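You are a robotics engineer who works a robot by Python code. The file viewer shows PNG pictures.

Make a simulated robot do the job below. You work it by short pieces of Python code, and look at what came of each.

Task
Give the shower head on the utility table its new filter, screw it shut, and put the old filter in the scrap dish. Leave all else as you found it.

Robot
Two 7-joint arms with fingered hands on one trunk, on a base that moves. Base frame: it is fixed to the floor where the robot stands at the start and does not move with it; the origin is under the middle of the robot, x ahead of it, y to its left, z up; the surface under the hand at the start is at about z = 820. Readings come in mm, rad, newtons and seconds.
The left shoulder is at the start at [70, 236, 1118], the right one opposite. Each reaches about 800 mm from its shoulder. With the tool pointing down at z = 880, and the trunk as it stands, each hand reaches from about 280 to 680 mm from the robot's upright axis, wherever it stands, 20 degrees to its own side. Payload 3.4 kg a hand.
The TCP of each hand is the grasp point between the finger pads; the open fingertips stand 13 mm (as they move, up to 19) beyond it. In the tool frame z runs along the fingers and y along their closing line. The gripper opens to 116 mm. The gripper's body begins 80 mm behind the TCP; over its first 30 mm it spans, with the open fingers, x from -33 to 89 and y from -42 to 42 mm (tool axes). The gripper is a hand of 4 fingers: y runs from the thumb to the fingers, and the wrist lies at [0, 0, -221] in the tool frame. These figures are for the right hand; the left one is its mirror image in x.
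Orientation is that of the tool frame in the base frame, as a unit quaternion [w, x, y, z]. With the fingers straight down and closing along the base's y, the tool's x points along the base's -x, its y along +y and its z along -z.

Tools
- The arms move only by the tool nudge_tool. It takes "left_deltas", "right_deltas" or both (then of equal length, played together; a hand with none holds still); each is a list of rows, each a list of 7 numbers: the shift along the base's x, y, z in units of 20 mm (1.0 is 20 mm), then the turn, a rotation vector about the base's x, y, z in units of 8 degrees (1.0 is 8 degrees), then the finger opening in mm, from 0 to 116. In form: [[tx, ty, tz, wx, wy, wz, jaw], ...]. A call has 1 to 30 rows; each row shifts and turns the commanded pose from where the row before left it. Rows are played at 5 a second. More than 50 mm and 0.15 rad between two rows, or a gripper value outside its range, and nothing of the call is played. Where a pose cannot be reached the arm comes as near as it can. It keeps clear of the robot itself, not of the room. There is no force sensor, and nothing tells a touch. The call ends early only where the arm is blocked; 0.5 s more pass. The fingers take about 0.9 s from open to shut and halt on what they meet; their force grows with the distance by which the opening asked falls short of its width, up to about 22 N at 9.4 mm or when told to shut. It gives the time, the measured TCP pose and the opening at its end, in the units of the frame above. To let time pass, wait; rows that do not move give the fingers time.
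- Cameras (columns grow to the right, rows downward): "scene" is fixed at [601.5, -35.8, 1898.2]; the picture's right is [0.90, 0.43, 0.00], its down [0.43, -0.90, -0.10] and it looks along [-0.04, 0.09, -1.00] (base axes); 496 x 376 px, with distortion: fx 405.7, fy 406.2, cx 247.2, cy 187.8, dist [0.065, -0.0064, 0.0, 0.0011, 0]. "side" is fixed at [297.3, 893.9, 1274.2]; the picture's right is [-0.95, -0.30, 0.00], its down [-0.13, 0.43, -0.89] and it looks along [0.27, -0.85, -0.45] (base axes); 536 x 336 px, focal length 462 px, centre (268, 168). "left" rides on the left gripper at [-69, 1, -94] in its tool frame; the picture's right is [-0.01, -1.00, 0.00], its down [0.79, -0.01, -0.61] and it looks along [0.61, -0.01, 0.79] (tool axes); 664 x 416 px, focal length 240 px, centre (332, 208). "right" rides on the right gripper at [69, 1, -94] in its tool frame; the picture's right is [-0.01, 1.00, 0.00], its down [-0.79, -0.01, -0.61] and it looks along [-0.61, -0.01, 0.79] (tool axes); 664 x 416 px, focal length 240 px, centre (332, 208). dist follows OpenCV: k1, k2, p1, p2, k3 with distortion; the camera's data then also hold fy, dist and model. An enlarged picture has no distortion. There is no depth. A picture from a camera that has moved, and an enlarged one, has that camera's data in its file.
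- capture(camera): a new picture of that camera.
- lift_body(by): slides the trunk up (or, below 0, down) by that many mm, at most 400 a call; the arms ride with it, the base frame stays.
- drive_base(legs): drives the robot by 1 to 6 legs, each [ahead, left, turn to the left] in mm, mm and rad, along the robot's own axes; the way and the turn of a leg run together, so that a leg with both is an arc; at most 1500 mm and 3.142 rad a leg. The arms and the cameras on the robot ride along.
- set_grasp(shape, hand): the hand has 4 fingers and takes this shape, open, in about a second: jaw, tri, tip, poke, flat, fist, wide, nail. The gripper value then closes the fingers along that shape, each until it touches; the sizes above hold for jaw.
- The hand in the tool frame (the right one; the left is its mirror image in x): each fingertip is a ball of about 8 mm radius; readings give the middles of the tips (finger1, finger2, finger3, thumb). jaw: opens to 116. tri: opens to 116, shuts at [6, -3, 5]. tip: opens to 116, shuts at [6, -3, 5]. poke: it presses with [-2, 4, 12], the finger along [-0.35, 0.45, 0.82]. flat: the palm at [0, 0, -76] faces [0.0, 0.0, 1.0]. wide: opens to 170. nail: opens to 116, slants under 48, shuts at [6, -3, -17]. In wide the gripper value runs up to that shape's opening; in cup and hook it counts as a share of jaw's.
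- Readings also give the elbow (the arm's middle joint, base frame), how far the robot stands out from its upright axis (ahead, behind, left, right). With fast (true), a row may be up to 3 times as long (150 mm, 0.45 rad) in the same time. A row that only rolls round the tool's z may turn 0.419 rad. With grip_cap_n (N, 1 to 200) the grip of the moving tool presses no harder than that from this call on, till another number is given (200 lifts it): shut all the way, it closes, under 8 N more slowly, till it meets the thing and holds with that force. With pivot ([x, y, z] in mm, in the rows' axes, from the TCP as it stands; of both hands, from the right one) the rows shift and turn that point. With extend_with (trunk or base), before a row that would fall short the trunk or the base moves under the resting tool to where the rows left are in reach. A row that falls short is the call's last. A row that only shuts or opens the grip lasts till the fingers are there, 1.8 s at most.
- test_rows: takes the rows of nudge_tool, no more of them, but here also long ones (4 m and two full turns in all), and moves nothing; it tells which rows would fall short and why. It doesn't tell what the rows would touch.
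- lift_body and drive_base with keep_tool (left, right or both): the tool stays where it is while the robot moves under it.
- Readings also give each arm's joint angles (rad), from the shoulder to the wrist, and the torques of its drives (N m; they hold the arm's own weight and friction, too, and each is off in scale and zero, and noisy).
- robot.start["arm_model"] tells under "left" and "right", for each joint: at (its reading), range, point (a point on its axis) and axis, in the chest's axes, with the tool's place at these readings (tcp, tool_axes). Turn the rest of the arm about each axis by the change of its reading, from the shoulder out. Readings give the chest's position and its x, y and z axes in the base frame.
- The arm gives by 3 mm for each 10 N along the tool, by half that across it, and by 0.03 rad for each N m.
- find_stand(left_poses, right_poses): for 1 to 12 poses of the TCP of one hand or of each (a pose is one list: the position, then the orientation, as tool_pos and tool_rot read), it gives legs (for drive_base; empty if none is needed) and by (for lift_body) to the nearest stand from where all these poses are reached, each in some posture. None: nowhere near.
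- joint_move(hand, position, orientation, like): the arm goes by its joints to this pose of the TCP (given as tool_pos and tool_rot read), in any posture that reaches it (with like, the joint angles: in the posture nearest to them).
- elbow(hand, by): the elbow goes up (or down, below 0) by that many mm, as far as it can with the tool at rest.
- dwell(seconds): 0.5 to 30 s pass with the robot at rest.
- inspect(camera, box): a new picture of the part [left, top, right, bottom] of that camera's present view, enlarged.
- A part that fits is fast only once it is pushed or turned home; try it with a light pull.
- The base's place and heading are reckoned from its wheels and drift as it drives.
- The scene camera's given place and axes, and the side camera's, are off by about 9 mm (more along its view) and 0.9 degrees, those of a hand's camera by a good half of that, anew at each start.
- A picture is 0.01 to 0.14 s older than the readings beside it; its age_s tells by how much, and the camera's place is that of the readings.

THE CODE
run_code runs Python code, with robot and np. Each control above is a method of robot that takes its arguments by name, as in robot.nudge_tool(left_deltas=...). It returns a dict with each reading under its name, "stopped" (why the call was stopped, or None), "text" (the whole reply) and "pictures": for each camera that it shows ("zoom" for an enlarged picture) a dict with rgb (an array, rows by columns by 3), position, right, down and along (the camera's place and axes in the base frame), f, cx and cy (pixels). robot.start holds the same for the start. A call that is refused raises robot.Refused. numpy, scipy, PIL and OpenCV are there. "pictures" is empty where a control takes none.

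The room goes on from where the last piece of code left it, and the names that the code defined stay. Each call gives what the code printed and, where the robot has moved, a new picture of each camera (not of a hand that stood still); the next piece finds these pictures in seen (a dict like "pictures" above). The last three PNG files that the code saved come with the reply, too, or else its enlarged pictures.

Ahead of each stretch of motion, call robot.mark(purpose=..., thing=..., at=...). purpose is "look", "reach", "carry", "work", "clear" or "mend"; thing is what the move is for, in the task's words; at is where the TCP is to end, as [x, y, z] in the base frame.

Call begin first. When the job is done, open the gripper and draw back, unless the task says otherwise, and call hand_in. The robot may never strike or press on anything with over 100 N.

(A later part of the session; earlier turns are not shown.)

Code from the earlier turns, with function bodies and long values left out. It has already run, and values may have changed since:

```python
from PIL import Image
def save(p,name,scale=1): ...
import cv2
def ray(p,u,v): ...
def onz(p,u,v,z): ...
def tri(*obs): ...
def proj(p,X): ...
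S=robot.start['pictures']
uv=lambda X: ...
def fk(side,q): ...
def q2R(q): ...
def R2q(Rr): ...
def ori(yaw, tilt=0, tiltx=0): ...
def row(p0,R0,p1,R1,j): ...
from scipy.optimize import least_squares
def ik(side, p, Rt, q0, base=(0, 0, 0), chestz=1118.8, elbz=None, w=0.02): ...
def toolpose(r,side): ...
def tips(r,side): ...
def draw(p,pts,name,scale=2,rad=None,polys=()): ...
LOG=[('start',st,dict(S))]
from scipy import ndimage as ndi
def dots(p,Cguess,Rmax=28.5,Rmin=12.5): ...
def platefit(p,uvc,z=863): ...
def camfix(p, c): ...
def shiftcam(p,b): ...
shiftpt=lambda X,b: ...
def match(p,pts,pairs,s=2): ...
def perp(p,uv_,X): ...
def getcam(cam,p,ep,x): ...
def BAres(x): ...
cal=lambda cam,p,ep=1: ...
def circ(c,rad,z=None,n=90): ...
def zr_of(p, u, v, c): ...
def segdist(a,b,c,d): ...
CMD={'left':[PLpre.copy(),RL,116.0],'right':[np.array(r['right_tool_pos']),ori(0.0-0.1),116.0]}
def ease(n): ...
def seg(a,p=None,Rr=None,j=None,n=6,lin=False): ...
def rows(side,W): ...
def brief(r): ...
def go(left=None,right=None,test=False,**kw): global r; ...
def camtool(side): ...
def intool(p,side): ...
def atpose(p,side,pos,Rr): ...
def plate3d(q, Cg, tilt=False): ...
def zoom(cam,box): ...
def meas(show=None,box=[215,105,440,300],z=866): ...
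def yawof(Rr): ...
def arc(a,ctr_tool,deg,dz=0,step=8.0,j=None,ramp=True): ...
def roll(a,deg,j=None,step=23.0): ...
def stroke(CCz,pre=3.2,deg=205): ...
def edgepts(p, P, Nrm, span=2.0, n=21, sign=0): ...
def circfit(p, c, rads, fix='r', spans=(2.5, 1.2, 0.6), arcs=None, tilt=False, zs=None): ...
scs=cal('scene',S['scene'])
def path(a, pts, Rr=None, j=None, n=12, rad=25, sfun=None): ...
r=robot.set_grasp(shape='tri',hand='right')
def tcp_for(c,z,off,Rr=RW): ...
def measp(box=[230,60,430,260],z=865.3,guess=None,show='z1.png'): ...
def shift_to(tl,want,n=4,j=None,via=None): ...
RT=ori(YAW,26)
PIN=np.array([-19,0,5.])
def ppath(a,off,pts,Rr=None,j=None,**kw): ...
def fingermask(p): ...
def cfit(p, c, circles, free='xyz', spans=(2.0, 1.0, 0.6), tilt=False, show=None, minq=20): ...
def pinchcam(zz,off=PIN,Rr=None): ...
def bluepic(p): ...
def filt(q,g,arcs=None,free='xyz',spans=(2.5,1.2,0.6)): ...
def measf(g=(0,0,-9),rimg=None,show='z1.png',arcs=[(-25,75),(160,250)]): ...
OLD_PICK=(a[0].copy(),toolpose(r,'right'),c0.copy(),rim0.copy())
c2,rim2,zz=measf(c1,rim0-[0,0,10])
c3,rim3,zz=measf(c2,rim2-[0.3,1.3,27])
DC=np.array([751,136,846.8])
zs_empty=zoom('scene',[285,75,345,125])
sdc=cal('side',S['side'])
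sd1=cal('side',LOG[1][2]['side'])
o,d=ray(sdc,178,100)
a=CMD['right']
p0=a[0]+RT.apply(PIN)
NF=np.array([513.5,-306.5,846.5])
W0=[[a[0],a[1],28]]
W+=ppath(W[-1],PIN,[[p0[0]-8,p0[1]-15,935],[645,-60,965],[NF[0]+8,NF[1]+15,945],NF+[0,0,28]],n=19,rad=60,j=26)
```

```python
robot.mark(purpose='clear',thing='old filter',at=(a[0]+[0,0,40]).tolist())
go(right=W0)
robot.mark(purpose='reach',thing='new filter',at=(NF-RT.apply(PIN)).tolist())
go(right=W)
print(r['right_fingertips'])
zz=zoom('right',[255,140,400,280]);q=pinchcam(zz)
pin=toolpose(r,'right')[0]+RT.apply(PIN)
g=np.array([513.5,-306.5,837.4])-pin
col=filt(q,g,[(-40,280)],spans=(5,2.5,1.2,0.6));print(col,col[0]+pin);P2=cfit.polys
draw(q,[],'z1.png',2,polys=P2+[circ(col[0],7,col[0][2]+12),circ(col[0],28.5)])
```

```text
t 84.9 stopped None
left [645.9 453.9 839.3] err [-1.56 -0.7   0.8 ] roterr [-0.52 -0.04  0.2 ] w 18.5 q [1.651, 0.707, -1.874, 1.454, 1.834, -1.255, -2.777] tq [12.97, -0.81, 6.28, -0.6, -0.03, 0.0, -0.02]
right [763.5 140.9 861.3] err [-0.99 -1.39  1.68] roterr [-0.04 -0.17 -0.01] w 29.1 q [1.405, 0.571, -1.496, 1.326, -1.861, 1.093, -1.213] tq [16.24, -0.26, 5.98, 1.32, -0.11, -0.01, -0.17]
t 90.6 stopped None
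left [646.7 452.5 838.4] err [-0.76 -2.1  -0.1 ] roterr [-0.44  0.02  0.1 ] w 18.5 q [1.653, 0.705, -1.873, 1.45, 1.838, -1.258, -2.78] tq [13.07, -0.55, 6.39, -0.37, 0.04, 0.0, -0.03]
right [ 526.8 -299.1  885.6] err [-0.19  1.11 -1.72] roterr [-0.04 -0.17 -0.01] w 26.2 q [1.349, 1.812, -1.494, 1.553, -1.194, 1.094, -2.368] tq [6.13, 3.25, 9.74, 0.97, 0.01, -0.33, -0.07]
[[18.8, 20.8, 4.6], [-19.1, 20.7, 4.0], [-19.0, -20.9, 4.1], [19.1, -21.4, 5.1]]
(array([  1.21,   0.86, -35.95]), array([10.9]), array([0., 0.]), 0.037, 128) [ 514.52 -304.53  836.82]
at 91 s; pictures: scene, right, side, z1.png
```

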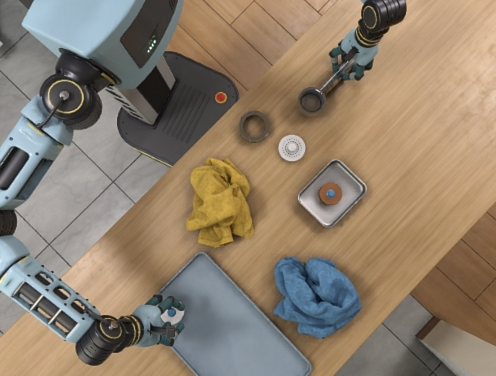

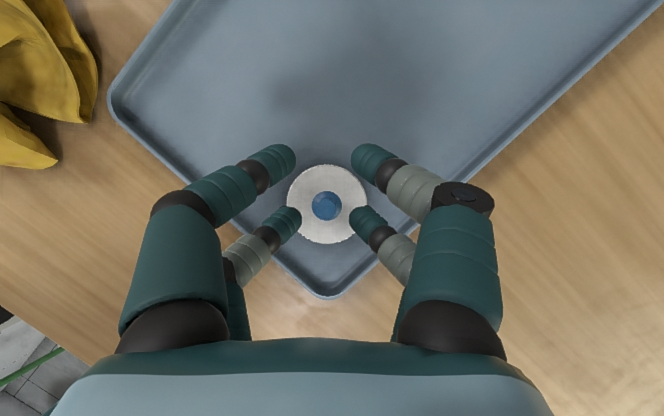

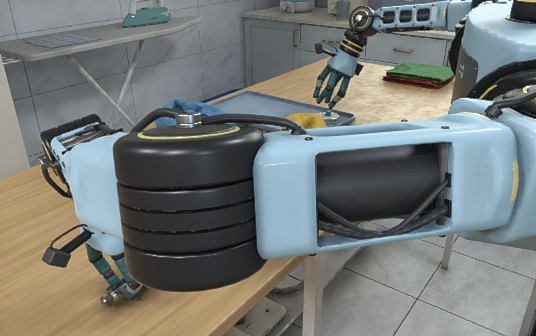

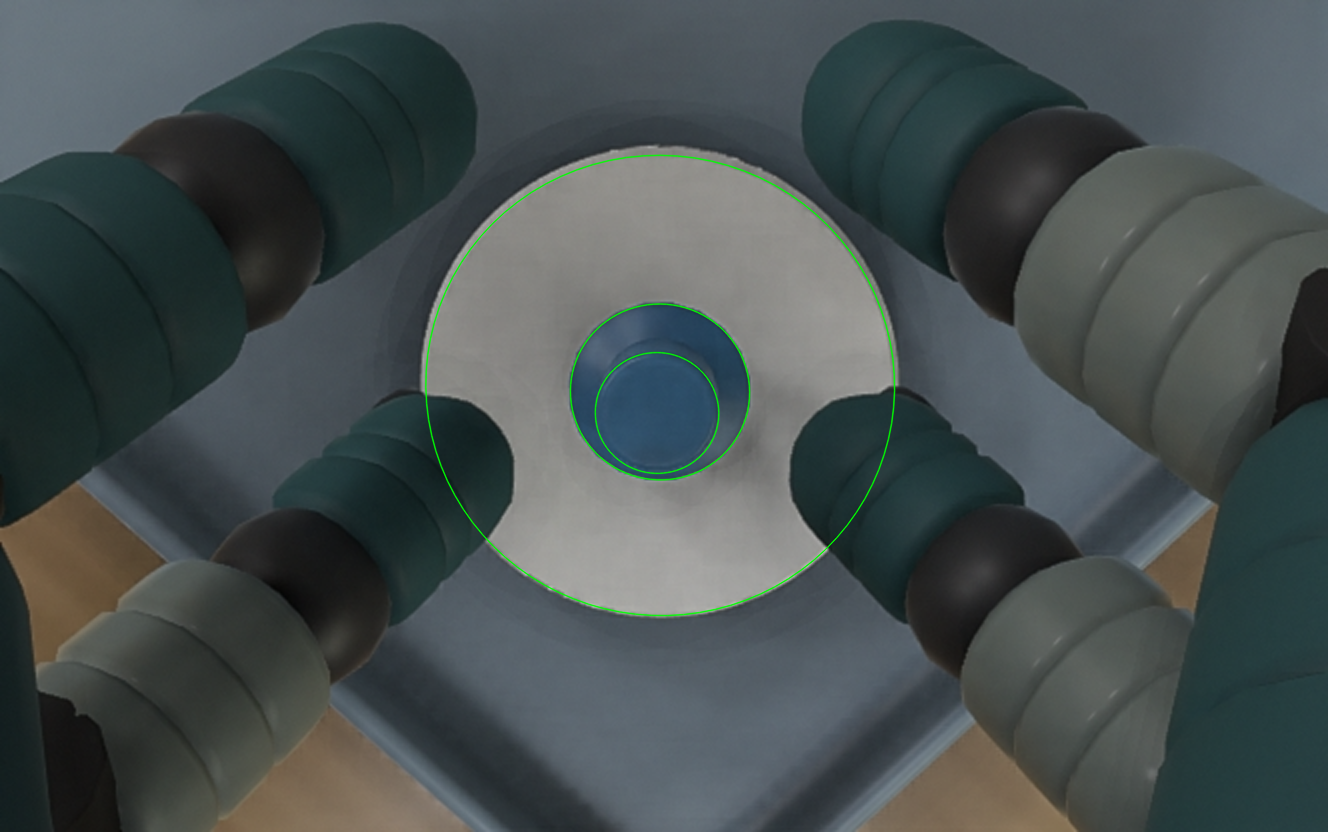

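```python
a=CMD['right']
d=np.array([1.4,0.85,-26.7])
W=seg(a,a[0]+[d[0],d[1],-10],n=2,lin=True,j=24);W+=seg(W[-1],a[0]+d,n=4,j=21)
go(right=W)
c0,_,zz=measf((0,0,-9.2))
```

```text
t 92.3 stopped None
left [646.6 452.6 838.5] err [-0.86 -2.    0.  ] roterr [-0.44  0.02  0.1 ] w 18.5 q [1.653, 0.705, -1.874, 1.45, 1.838, -1.258, -2.779] tq [12.93, -0.64, 6.18, -0.67, -0.08, -0.01, -0.01]
right [ 528.1 -300.2  861.1] err [-0.29 -0.84  0.48] roterr [-0.04 -0.17 -0.01] w 21.3 q [1.319, 1.792, -1.545, 1.534, -1.169, 1.021, -2.402] tq [5.55, 4.01, 8.25, 0.5, -0.06, -0.18, -0.1]
filter top rel pinch [  0.27   1.43 -10.75] (0.04, 76)
at 92 s; pictures: scene, right, side, z1.png
```

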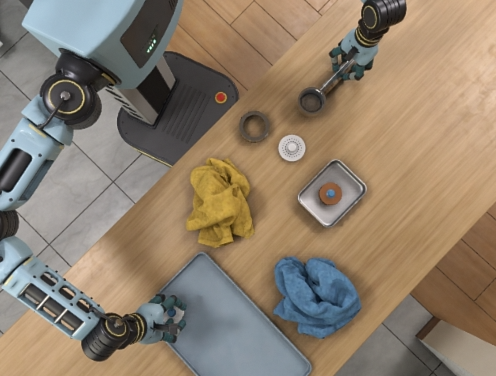

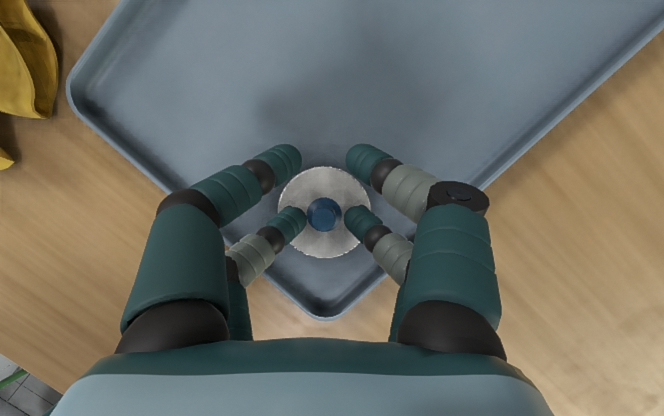

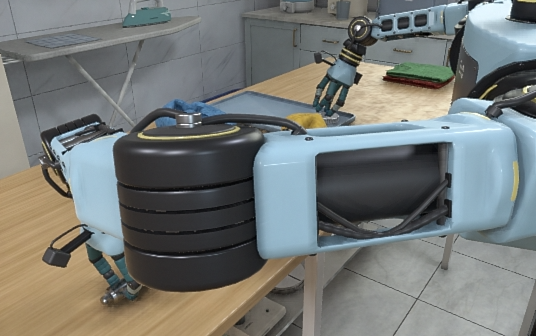

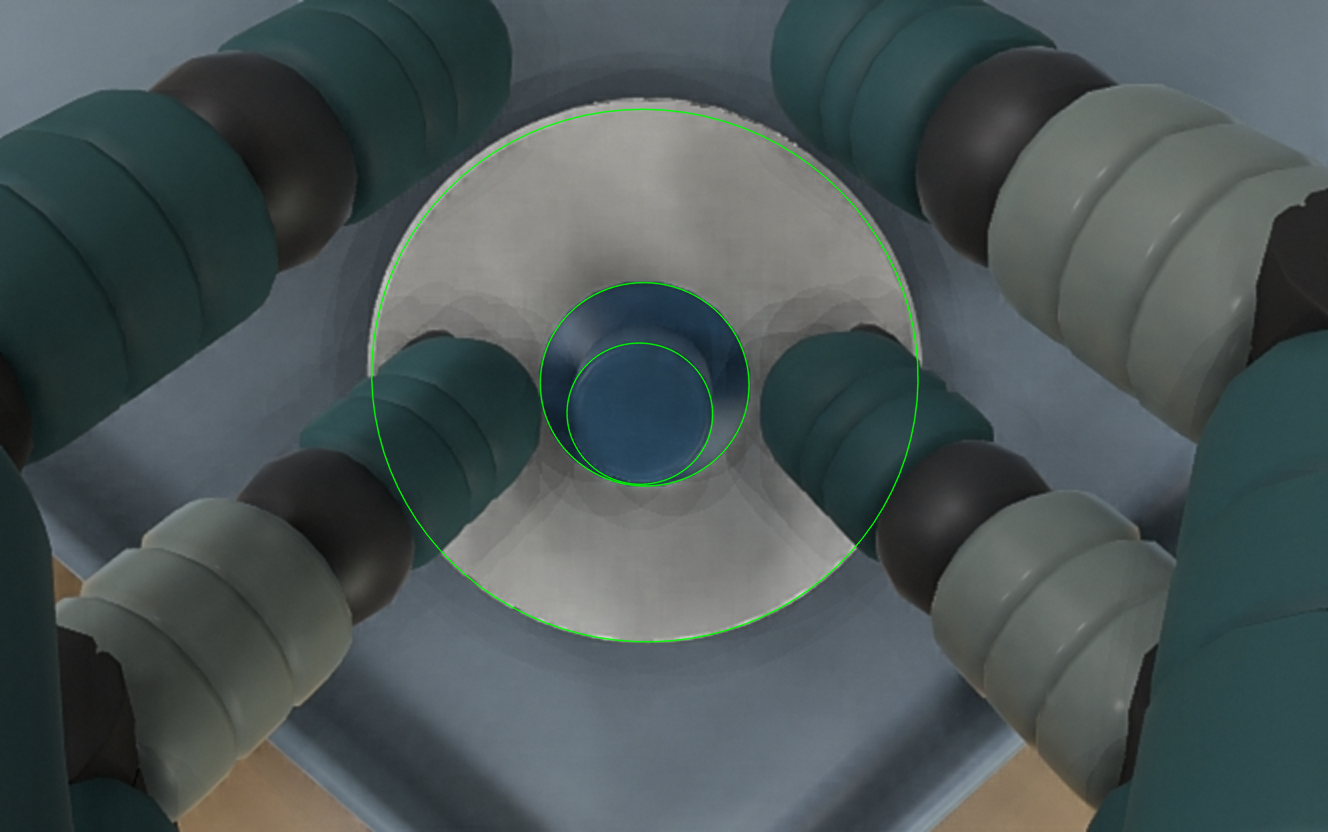

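```python
a=CMD['right'];p=a[0]+[0.5,1.5,-1.5]
go(right=[[p,a[1],21],[p,a[1],21]]+[[p,a[1],0]]*4,grip_cap_n=8)
print(r['right_fingertips'])
c1,_,zz=measf((0,0,-9.2))
```

```text
t 94.5 stopped None
left [646.5 452.7 838.4] err [-0.96 -1.9  -0.1 ] roterr [-0.44  0.02  0.1 ] w 18.5 q [1.653, 0.705, -1.873, 1.45, 1.838, -1.258, -2.779] tq [13.42, 0.23, 6.19, -0.48, -0.15, -0.07, -0.03]
right [ 527.2 -298.9  861.7] err [-1.69 -1.04  2.58] roterr [-0.07  0.05 -0.1 ] w 1.3 q [1.316, 1.794, -1.543, 1.543, -1.175, 1.018, -2.395] tq [4.74, 3.62, 6.92, 0.75, -0.11, -0.07, -0.14]
[[19.2, 7.6, 4.3], [-18.7, 13.3, 4.2], [-18.2, -11.9, 4.1], [18.0, -3.7, 4.3]]
filter top rel pinch [  0.62  -0.2  -10.35] (0.037, 76)
at 95 s; pictures: scene, right, side, z1.png
```

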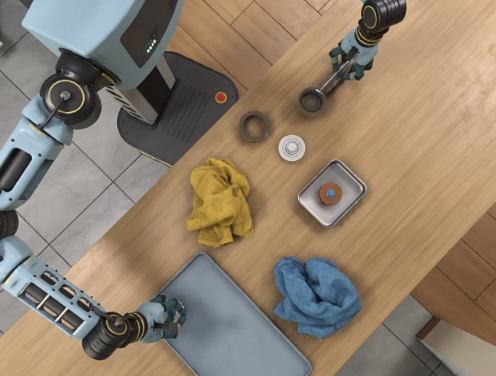

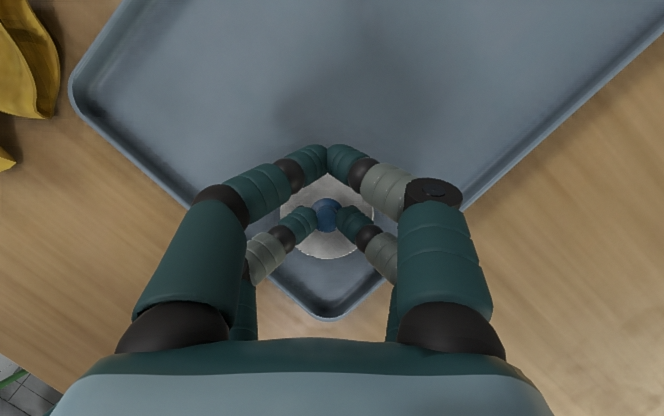

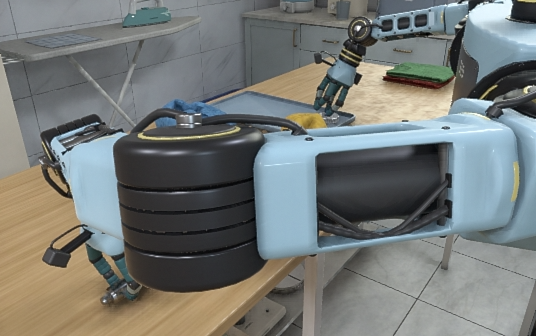

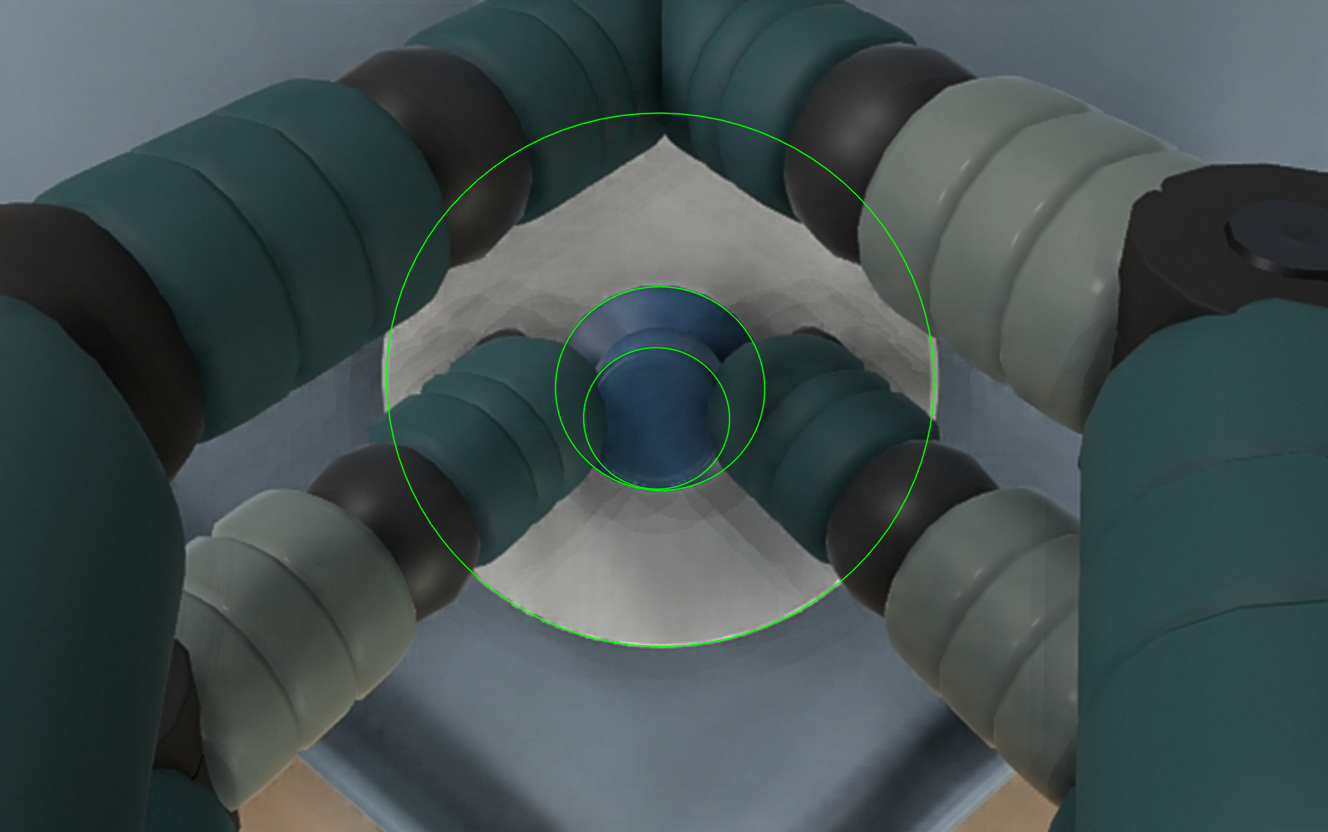

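```python
robot.mark(purpose='carry',thing='new filter',at=OLD_PICK[0].tolist())
a=CMD['right']
go(right=seg(a,a[0]+[0,0,24],n=4))
print(r['right_fingertips'])
c2,_,zz=measf(c1)
q=pinchcam(zz)
print(cfit(q,c2,[(28.7,0,[(170,240),(105,122),(-72,-55)],-1)],spans=(1.2,0.6)))
a=CMD['right'];p0=a[0]+RT.apply(PIN)
BOWL=OLD_PICK[0]+RT.apply(PIN)+np.r_[OLD_PICK[3][:2],0]
print(BOWL)
W=ppath(a,PIN,[[p0[0]+10,p0[1]+20,975],[625,-30,1000],[BOWL[0]+5,BOWL[1]-60,950],[BOWL[0],BOWL[1],915],[BOWL[0],BOWL[1],893]],n=24,rad=70)
print([np.round(w[0]+w[1].apply(PIN)) for w in W])
go(right=W,test=True)
```

```text
t 95.7 stopped None
left [646.6 452.6 838.6] err [-0.86 -2.    0.1 ] roterr [-0.44  0.02  0.1 ] w 18.5 q [1.655, 0.707, -1.873, 1.452, 1.838, -1.262, -2.779] tq [12.99, -0.54, 6.33, -0.41, 0.0, 0.02, -0.01]
right [ 527.  -298.3  883. ] err [-1.89 -0.44 -0.12] roterr [-0.09  0.04  0.  ] w 1.4 q [1.377, 1.808, -1.52, 1.553, -1.203, 1.093, -2.365] tq [7.62, 3.14, 9.73, 0.53, 0.03, -0.28, -0.14]
[[19.2, 7.6, 4.3], [-18.7, 13.3, 4.2], [-18.2, -11.9, 4.1], [18.0, -3.7, 4.3]]
filter top rel pinch [  0.61  -0.15 -10.34] (0.036, 76)
Traceback (most recent call last):
  File "code49", line 7, in <module>
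    print(cfit(q,c2,[(28.7,0,[(170,240),(105,122),(-72,-55)],-1)],spans=(1.2,0.6)))
          ~~~~^^^^^^^^^^^^^^^^^^^^^^^^^^^^^^^^^^^^^^^^^^^^^^^^^^^^^^^^^^^^^^^^^^^^
  File "code39", line 13, in cfit
    ok=~fm[e[:,1].astype(int),e[:,0].astype(int)];e,s_=e[ok],s_[ok];e=e[s_>=np.percentile(s_,minq)]
                                                                            ~~~~~~~~~~~~~^^^^^^^^^
IndexError: index -1 is out of bounds for axis 0 with size 0
at 96 s; pictures: scene, right, side, z1.png
```

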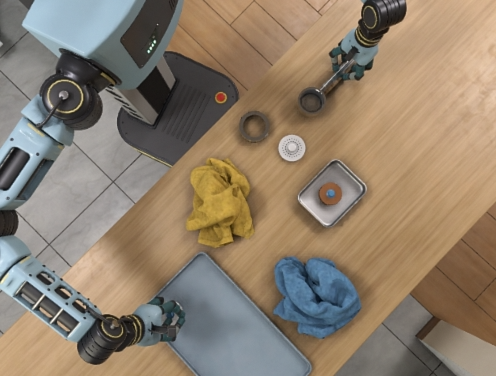

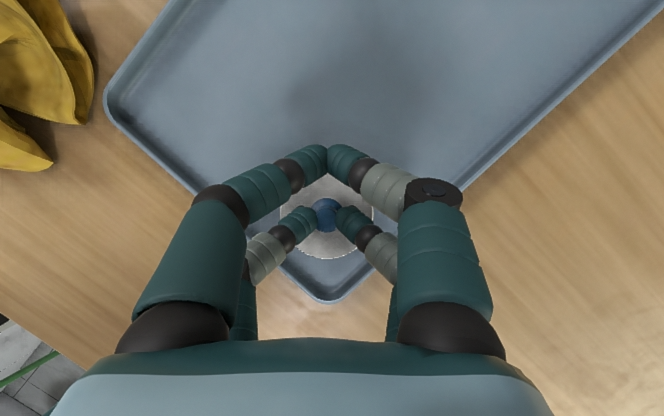

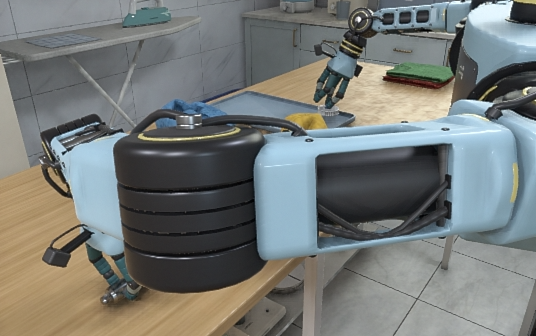

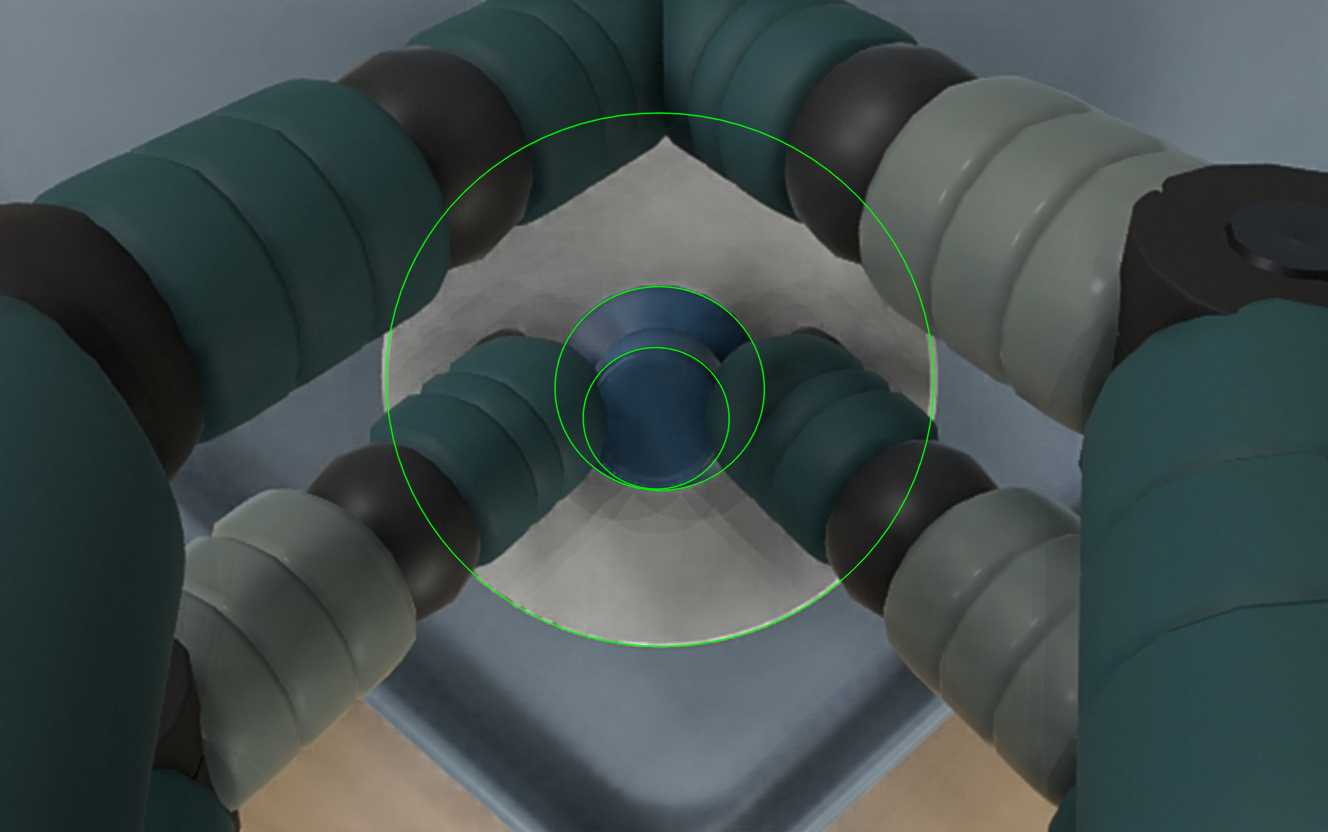

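```python
a=CMD['right'];p0=a[0]+RT.apply(PIN)
BOWL=OLD_PICK[0]+RT.apply(PIN)+np.r_[OLD_PICK[3][:2],0]
print(BOWL)
T=BOWL-np.array([0.8,0,0])
W=ppath(a,PIN,[[p0[0]+25,p0[1]+50,975],[625,-30,990],[T[0]+3,T[1]-50,935],[T[0],T[1],912],[T[0],T[1],892]],n=24,rad=70)
print([np.round(w[0]+w[1].apply(PIN)) for w in W])
go(right=W,test=True)
go(right=W)
c3,_,zz=measf(c2)
zl_f=zoom('left',[260,275,405,400]);save(zl_f,'z2.png',2)
```

```text
[605.82 329.27 857.2 ]
[array([ 517., -300.,  878.]), array([ 520., -294.,  891.]), array([ 525., -286.,  909.]), array([ 530., -275.,  929.]), array([ 538., -258.,  950.]), array([ 548., -233.,  968.]), array([ 560., -202.,  978.]), array([ 573., -167.,  981.]), array([ 587., -130.,  983.]), array([602., -92., 986.]), array([613., -52., 987.]), array([620., -10., 984.]), array([621.,  32., 979.]), array([619.,  73., 972.]), array([617., 114., 964.]), array([615., 152., 958.]), array([613., 189., 951.]), array([611., 224., 945.]), array([609., 255., 938.]), array([608., 282., 931.]), array([606., 305., 923.]), array([605., 322., 913.]), array([605., 329., 901.]), array([605., 329., 892.])]
every row is in reach
right fingertips at the last pose, as now bent (base frame): [[638.0, 335.0, 909.0], [609.0, 316.0, 893.0], [599.0, 339.0, 893.0], [633.0, 346.0, 909.0]]
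t 101.1 stopped None
left [647.  453.2 837.6] err [-0.46 -1.4  -0.9 ] roterr [-0.6   0.05  0.1 ] w 18.5 q [1.646, 0.705, -1.876, 1.454, 1.833, -1.25, -2.779] tq [12.93, -0.03, 6.15, -0.64, -0.14, -0.07, -0.05]
right [618.7 337.3 905.2] err [0.19 1.74 0.38] roterr [-0.18  0.05 -0.15] w 1.4 q [1.477, 0.25, -1.52, 1.7, -2.051, 1.372, -0.531] tq [18.49, -1.14, 9.35, 1.22, -0.42, -0.31, -0.15]
filter top rel pinch [  0.8   -0.08 -10.31] (0.039, 76)
at 101 s; pictures: scene, right, side, z1.png, z2.png
```

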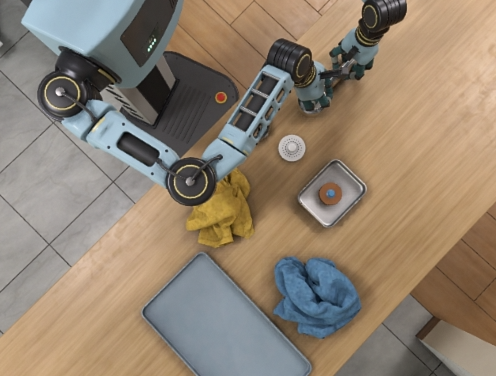

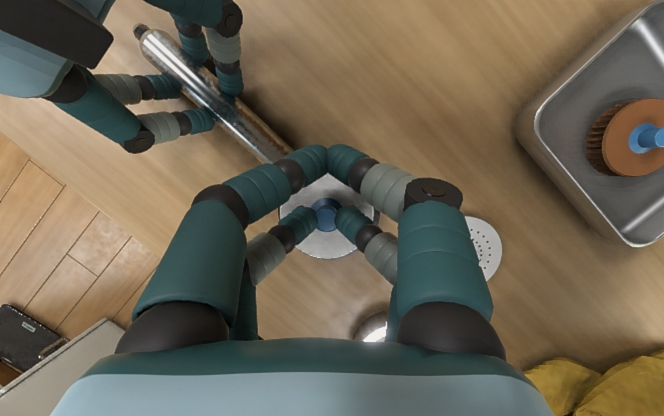

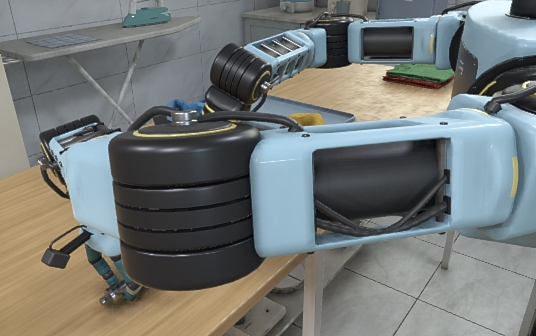

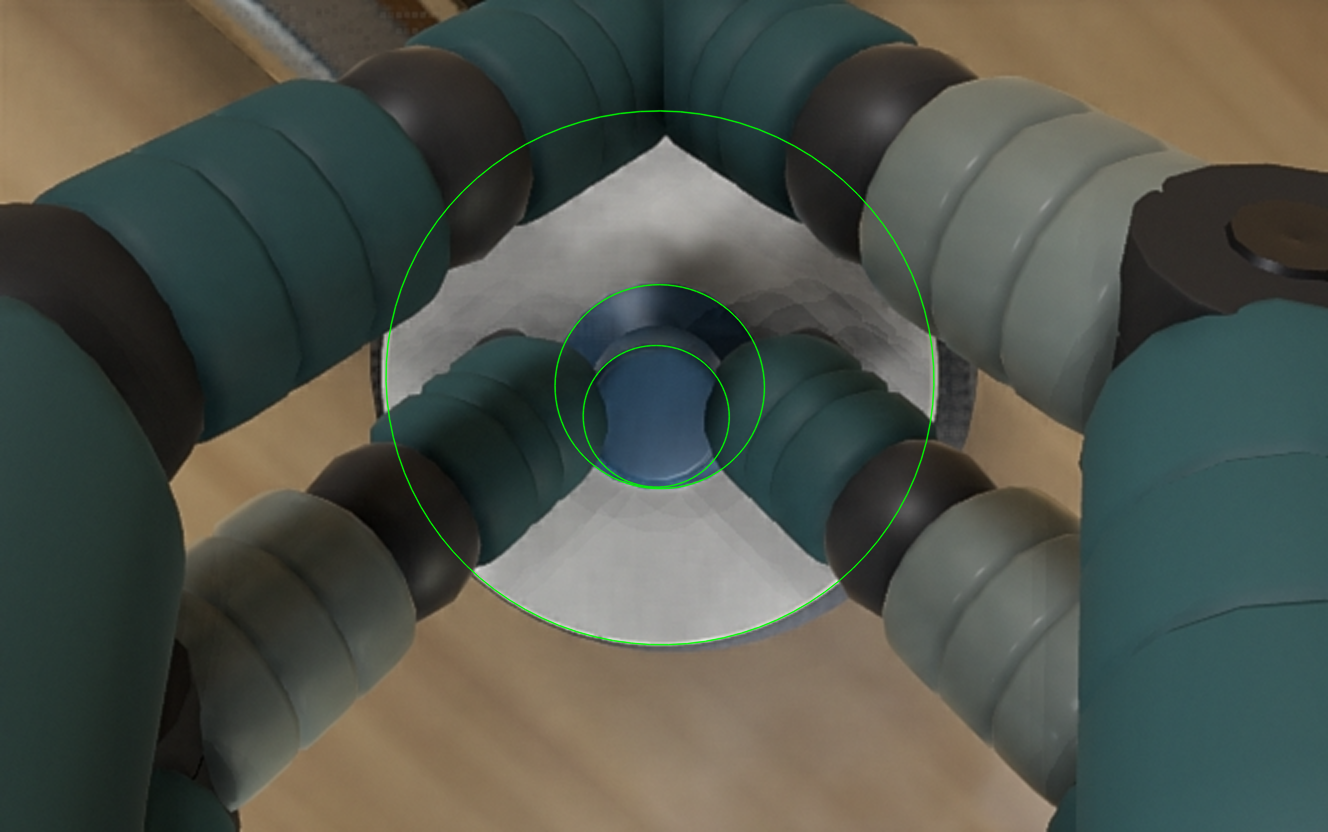

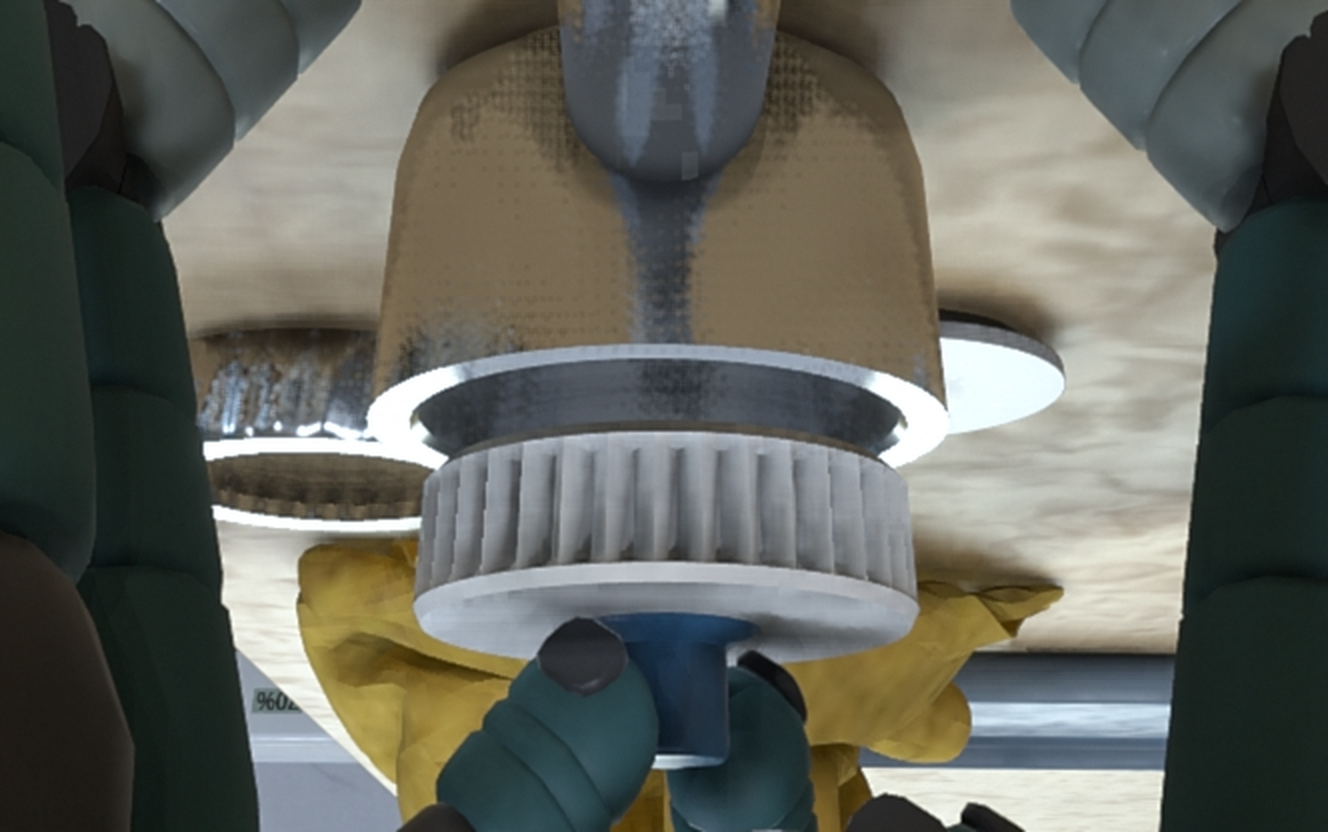

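```python
q=pinchcam(zz)
ARC2=[(172,240),(104,120),(-82,-62)]
for fr in('xyz','xy'):
    rim=cfit(q,np.array([0.5,-2.2,-31.2]),[(36.0,0,ARC2,0)],free=fr,spans=(0.9,0.6,0.5));print(fr,rim)
draw(q,[],'z1.png',2,polys=cfit.polys)
ql=cal('left',zl_f)
lr=cfit(ql,[603.8,329.3,861.1],[(35.8,0,[(-25,168)],0)],spans=(3,1.5,0.8),free='xy');print('left rim',lr);PP=cfit.polys
def side_center(ql,uL,uR,v,c):
    # lateral offset of the mid ray from the vertical through c
    d=ray(ql,uL,v)[1]+ray(ql,uR,v)[1];d=d[:2]/np.linalg.norm(d[:2]);e=(c-ql['position'])[:2];return d[0]*e[1]-d[1]*e[0],np.array([-d[1],d[0]])
print('rim',side_center(ql,367/2,949/2,418/2,lr[0]),'filter top',side_center(ql,414/2,919/2,605/2,lr[0]),'filter bottom',side_center(ql,424/2,907/2,490/2,lr[0]))
draw(ql,[],'z2.png',2,polys=PP)
```

```text
xyz (array([  1.63,  -0.  , -25.59]), array([36.]), array([0., 0.]), 0.115, 35)
xy (array([ -0.95,  -0.08, -31.2 ]), array([36.]), array([0., 0.]), 0.124, 37)
left rim (array([604.29, 328.67, 861.1 ]), array([35.8]), array([0., 0.]), 0.163, 51)
rim (np.float64(0.005277645219322835), array([ 0.95, -0.31])) filter top (np.float64(-1.0822204053421416), array([ 0.95, -0.3 ])) filter bottom (np.float64(-0.9361309981308921), array([ 0.95, -0.3 ]))
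at 101 s; pictures: z1.png, z2.png
```

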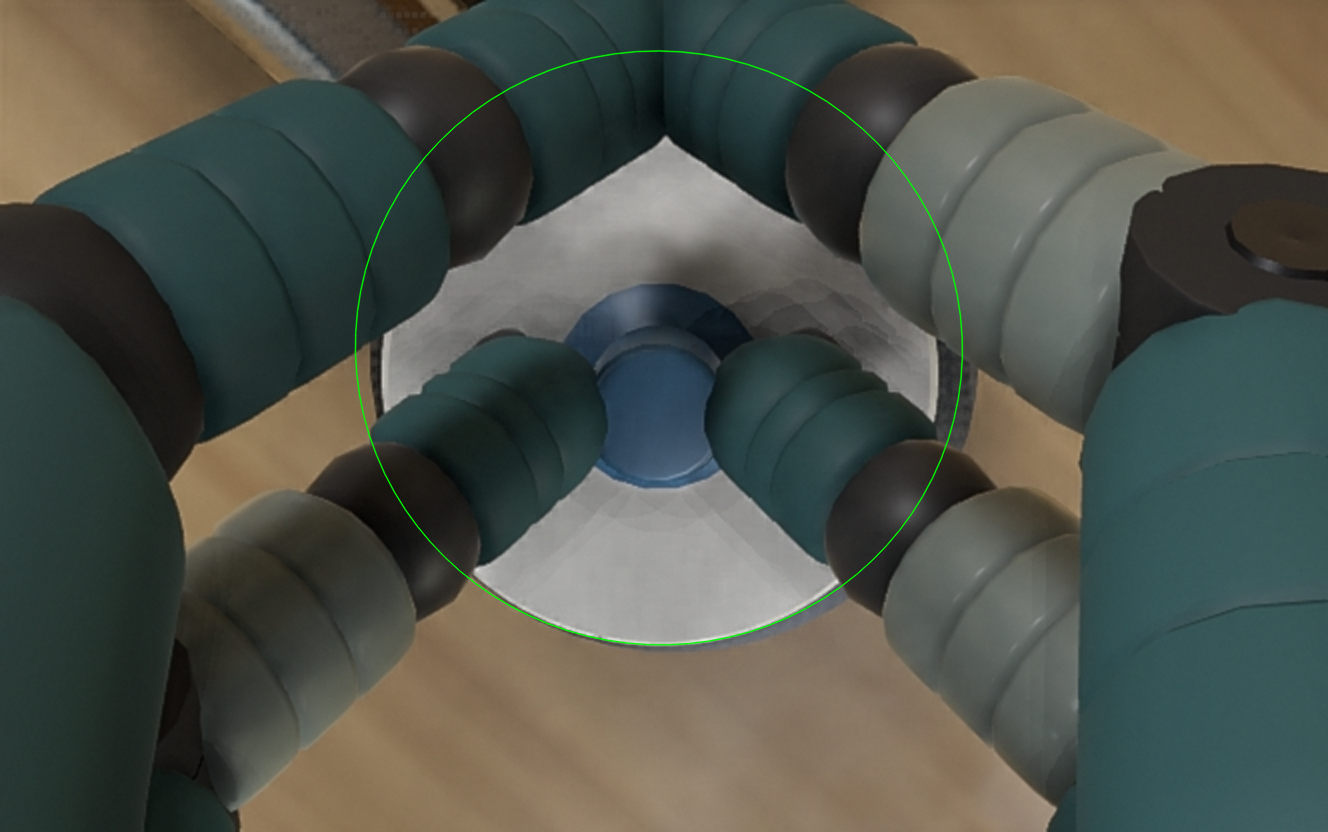

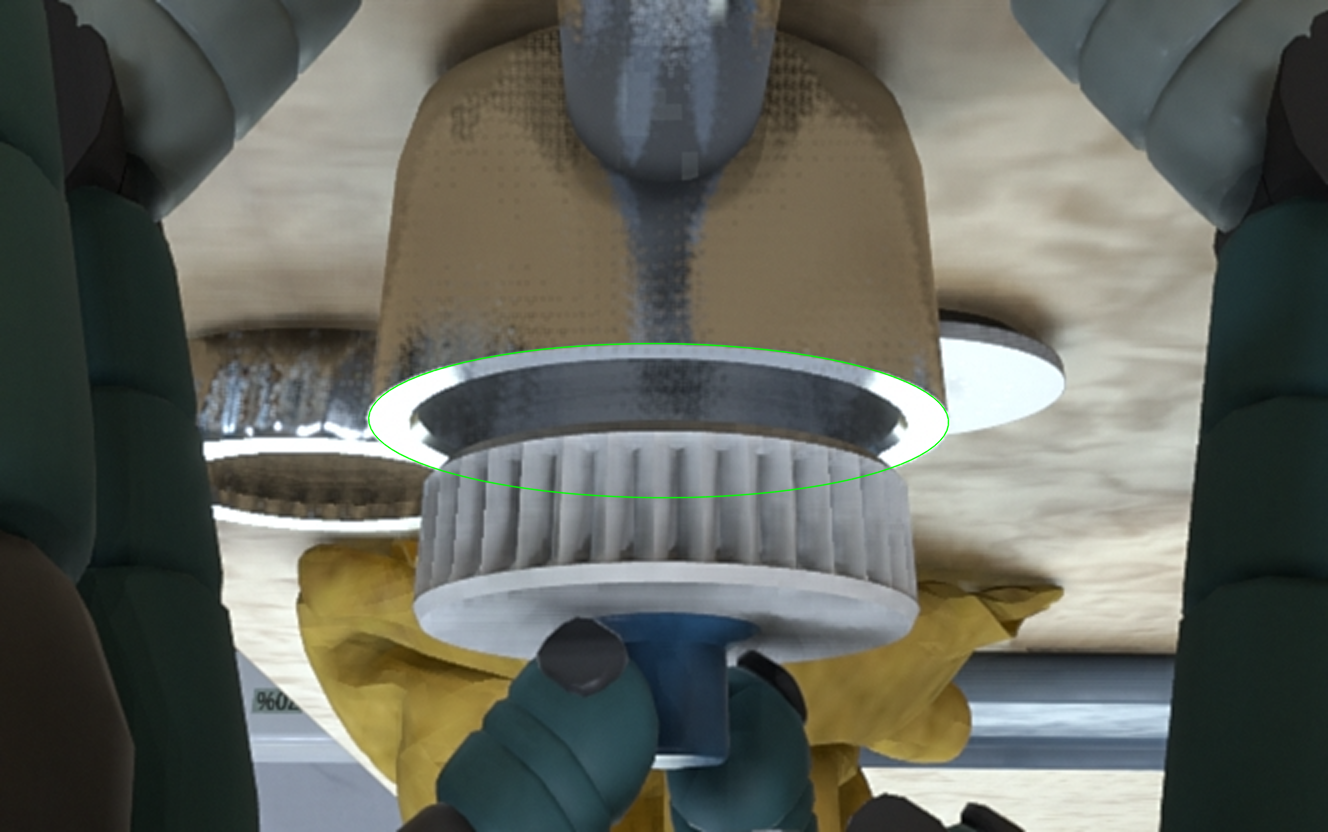

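```python
def ptsfit(q,pts,R_,g,fixz=False,s=2):
    def res(x):
        z=g[2] if fixz else x[2]
        return [np.linalg.norm(onz(q,u/s,v/s,z)[:2]-x[:2])-R_ for u,v in pts]+[1e-3*(x[2]-g[2])]
    s_=least_squares(res,np.array(g,float));return s_.x,np.round(s_.fun,2)
pts=[(371,372),(371.5,350),(977,375),(973,415),(660,651),(720,649),(780,636),(840,605),(560,628)]
print(ptsfit(q,pts,36,[0,-2,-31.2]),ptsfit(q,pts,36,[0,-2,-31.2],True))
fp=[(383,375),(938,380),(660,645.5),(560,625),(760,627),(490,586),(830,588)]
print(ptsfit(q,fp,28.8,[0,0,-10]),ptsfit(q,fp,28.8,[0,0,-10],True))
im=Image.fromarray(zz['rgb']).crop((170,150,510,340)).resize((1360,760),Image.BICUBIC);im.save('z1.png')
```

```text
(array([ -0.94,  -2.23, -30.96]), array([ 0.1 , -0.02, -0.12,  0.04, -0.08,  0.01,  0.24,  0.  , -0.18,  0.  ])) (array([ -1.05,  -2.27, -31.2 ]), array([ 0.15,  0.03, -0.07,  0.09, -0.08,  0.01,  0.24,  0.01, -0.18,  0.  ]))
(array([  1.2 ,  -0.01, -10.09]), array([ 0.01,  0.02,  0.13, -0.05,  0.01, -0.03, -0.08, -0.  ])) (array([  1.24,   0.01, -10.  ]), array([-0.01,  0.  ,  0.13, -0.05,  0.01, -0.03, -0.09,  0.  ]))
at 101 s; pictures: z1.png
```

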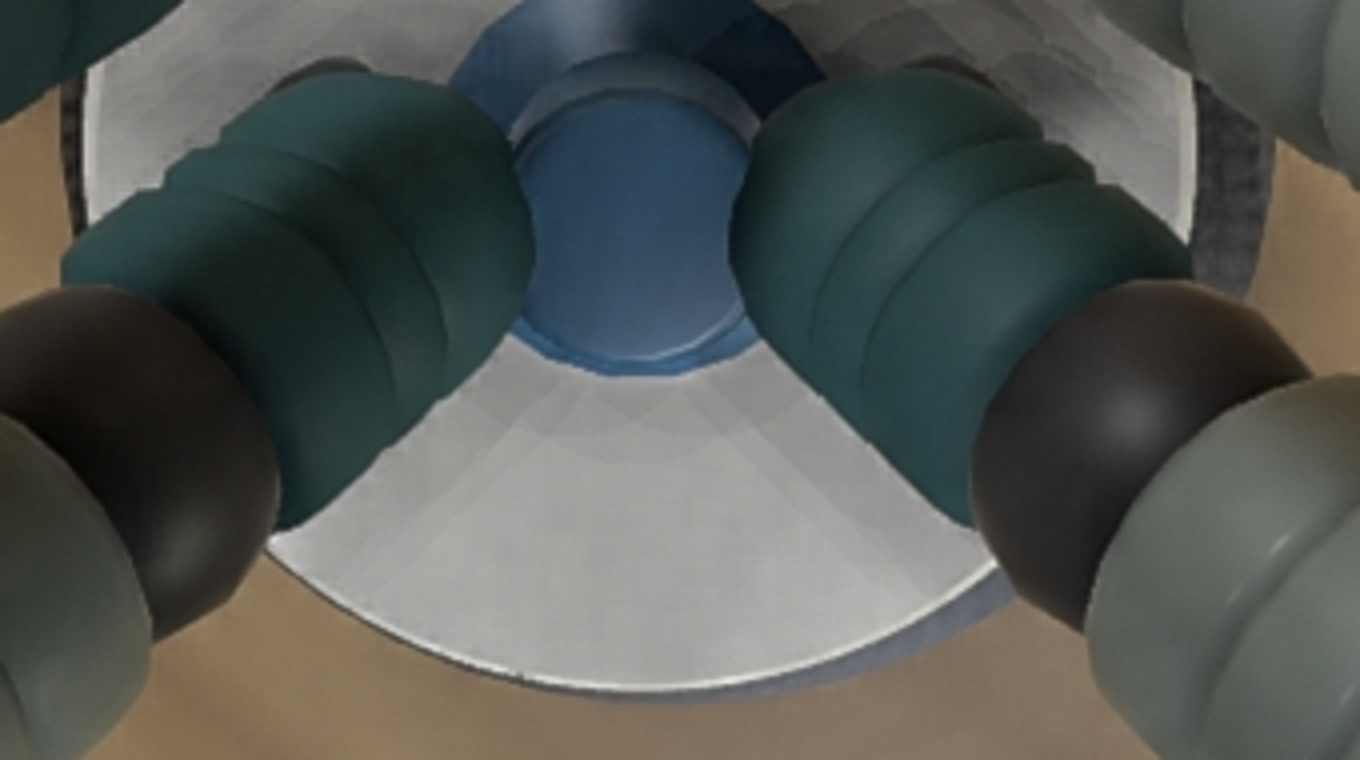

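```python
a=CMD['right']
go(right=seg(a,a[0]+[-1.3,-1.3,-4.0],n=2,lin=True))
def rimfit(q,g,arcs=ARC2,minoff=0):
    # first edge met when coming from the table side
    g=np.array(g,float);im=cv2.GaussianBlur(q['rgb'].astype(np.float32),(0,0),0.7);fm=fingermask(q);pts=[]
    for a0,a1 in arcs:
        for an in np.radians(np.arange(a0,a1,2.)):
            N=np.array([np.cos(an),np.sin(an),0]);ts=np.linspace(40,32,81);uvs=proj(q,g+np.outer(ts,N))
            v=np.stack([ndi.map_coordinates(im[...,c],[uvs[:,1]-.5,uvs[:,0]-.5],order=1) for c in range(3)],1)
            w=(v[:,0]-v[:,2])/(v.sum(1)+10)
            if w[:8].min()<0.1 or fm[uvs[:,1].astype(int),uvs[:,0].astype(int)][:45].any(): continue
            thr=w[:8].mean()*0.55;i=np.argmax(w<thr)
            if i>0: f=(w[i-1]-thr)/(w[i-1]-w[i]);pts.append(uvs[i-1]+f*(uvs[i]-uvs[i-1]))
    def res(x): return [np.linalg.norm(onz(q,u,v,x[2])[:2]-x[:2])-36 for u,v in pts]+[0.5*(x[2]-g[2])]
    s_=least_squares(res,g,loss='cauchy',f_scale=0.2);return s_.x,len(pts),round(float(np.median(np.abs(s_.fun))),2)
print('before',rimfit(q,[-1,-2.2,-31]))
c4,_,zz=measf(c3,show=None);q=pinchcam(zz)
rim=rimfit(q,[0.5,-0.3,-27]);print(rim)
draw(q,[],'z1.png',2,polys=[circ(rim[0],36),circ(c4,28.8)])
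zl_f=zoom('left',[260,275,405,400]);save(zl_f,'z2.png',2)
```

```text
t 102.7 stopped None
left [646.9 453.1 837.6] err [-0.56 -1.5  -0.9 ] roterr [-0.6   0.05  0.1 ] w 18.5 q [1.646, 0.705, -1.876, 1.454, 1.833, -1.25, -2.779] tq [13.04, 0.14, 6.39, -0.64, -0.14, -0.02, -0.03]
right [617.9 332.6 901.9] err [ 0.69 -1.66  1.08] roterr [-0.07 -0.07 -0.  ] w 1.4 q [1.468, 0.262, -1.527, 1.716, -2.059, 1.365, -0.525] tq [18.52, -0.32, 9.5, 2.08, -0.4, -0.3, -0.11]
before (array([ -1.25,  -2.38, -31.62]), 25, 0.04)
filter top rel pinch [  0.8   -0.08 -10.31] (0.038, 76)
(array([  0.26,   0.81, -27.13]), 23, 0.05)
at 103 s; pictures: scene, right, side, z1.png, z2.png
```

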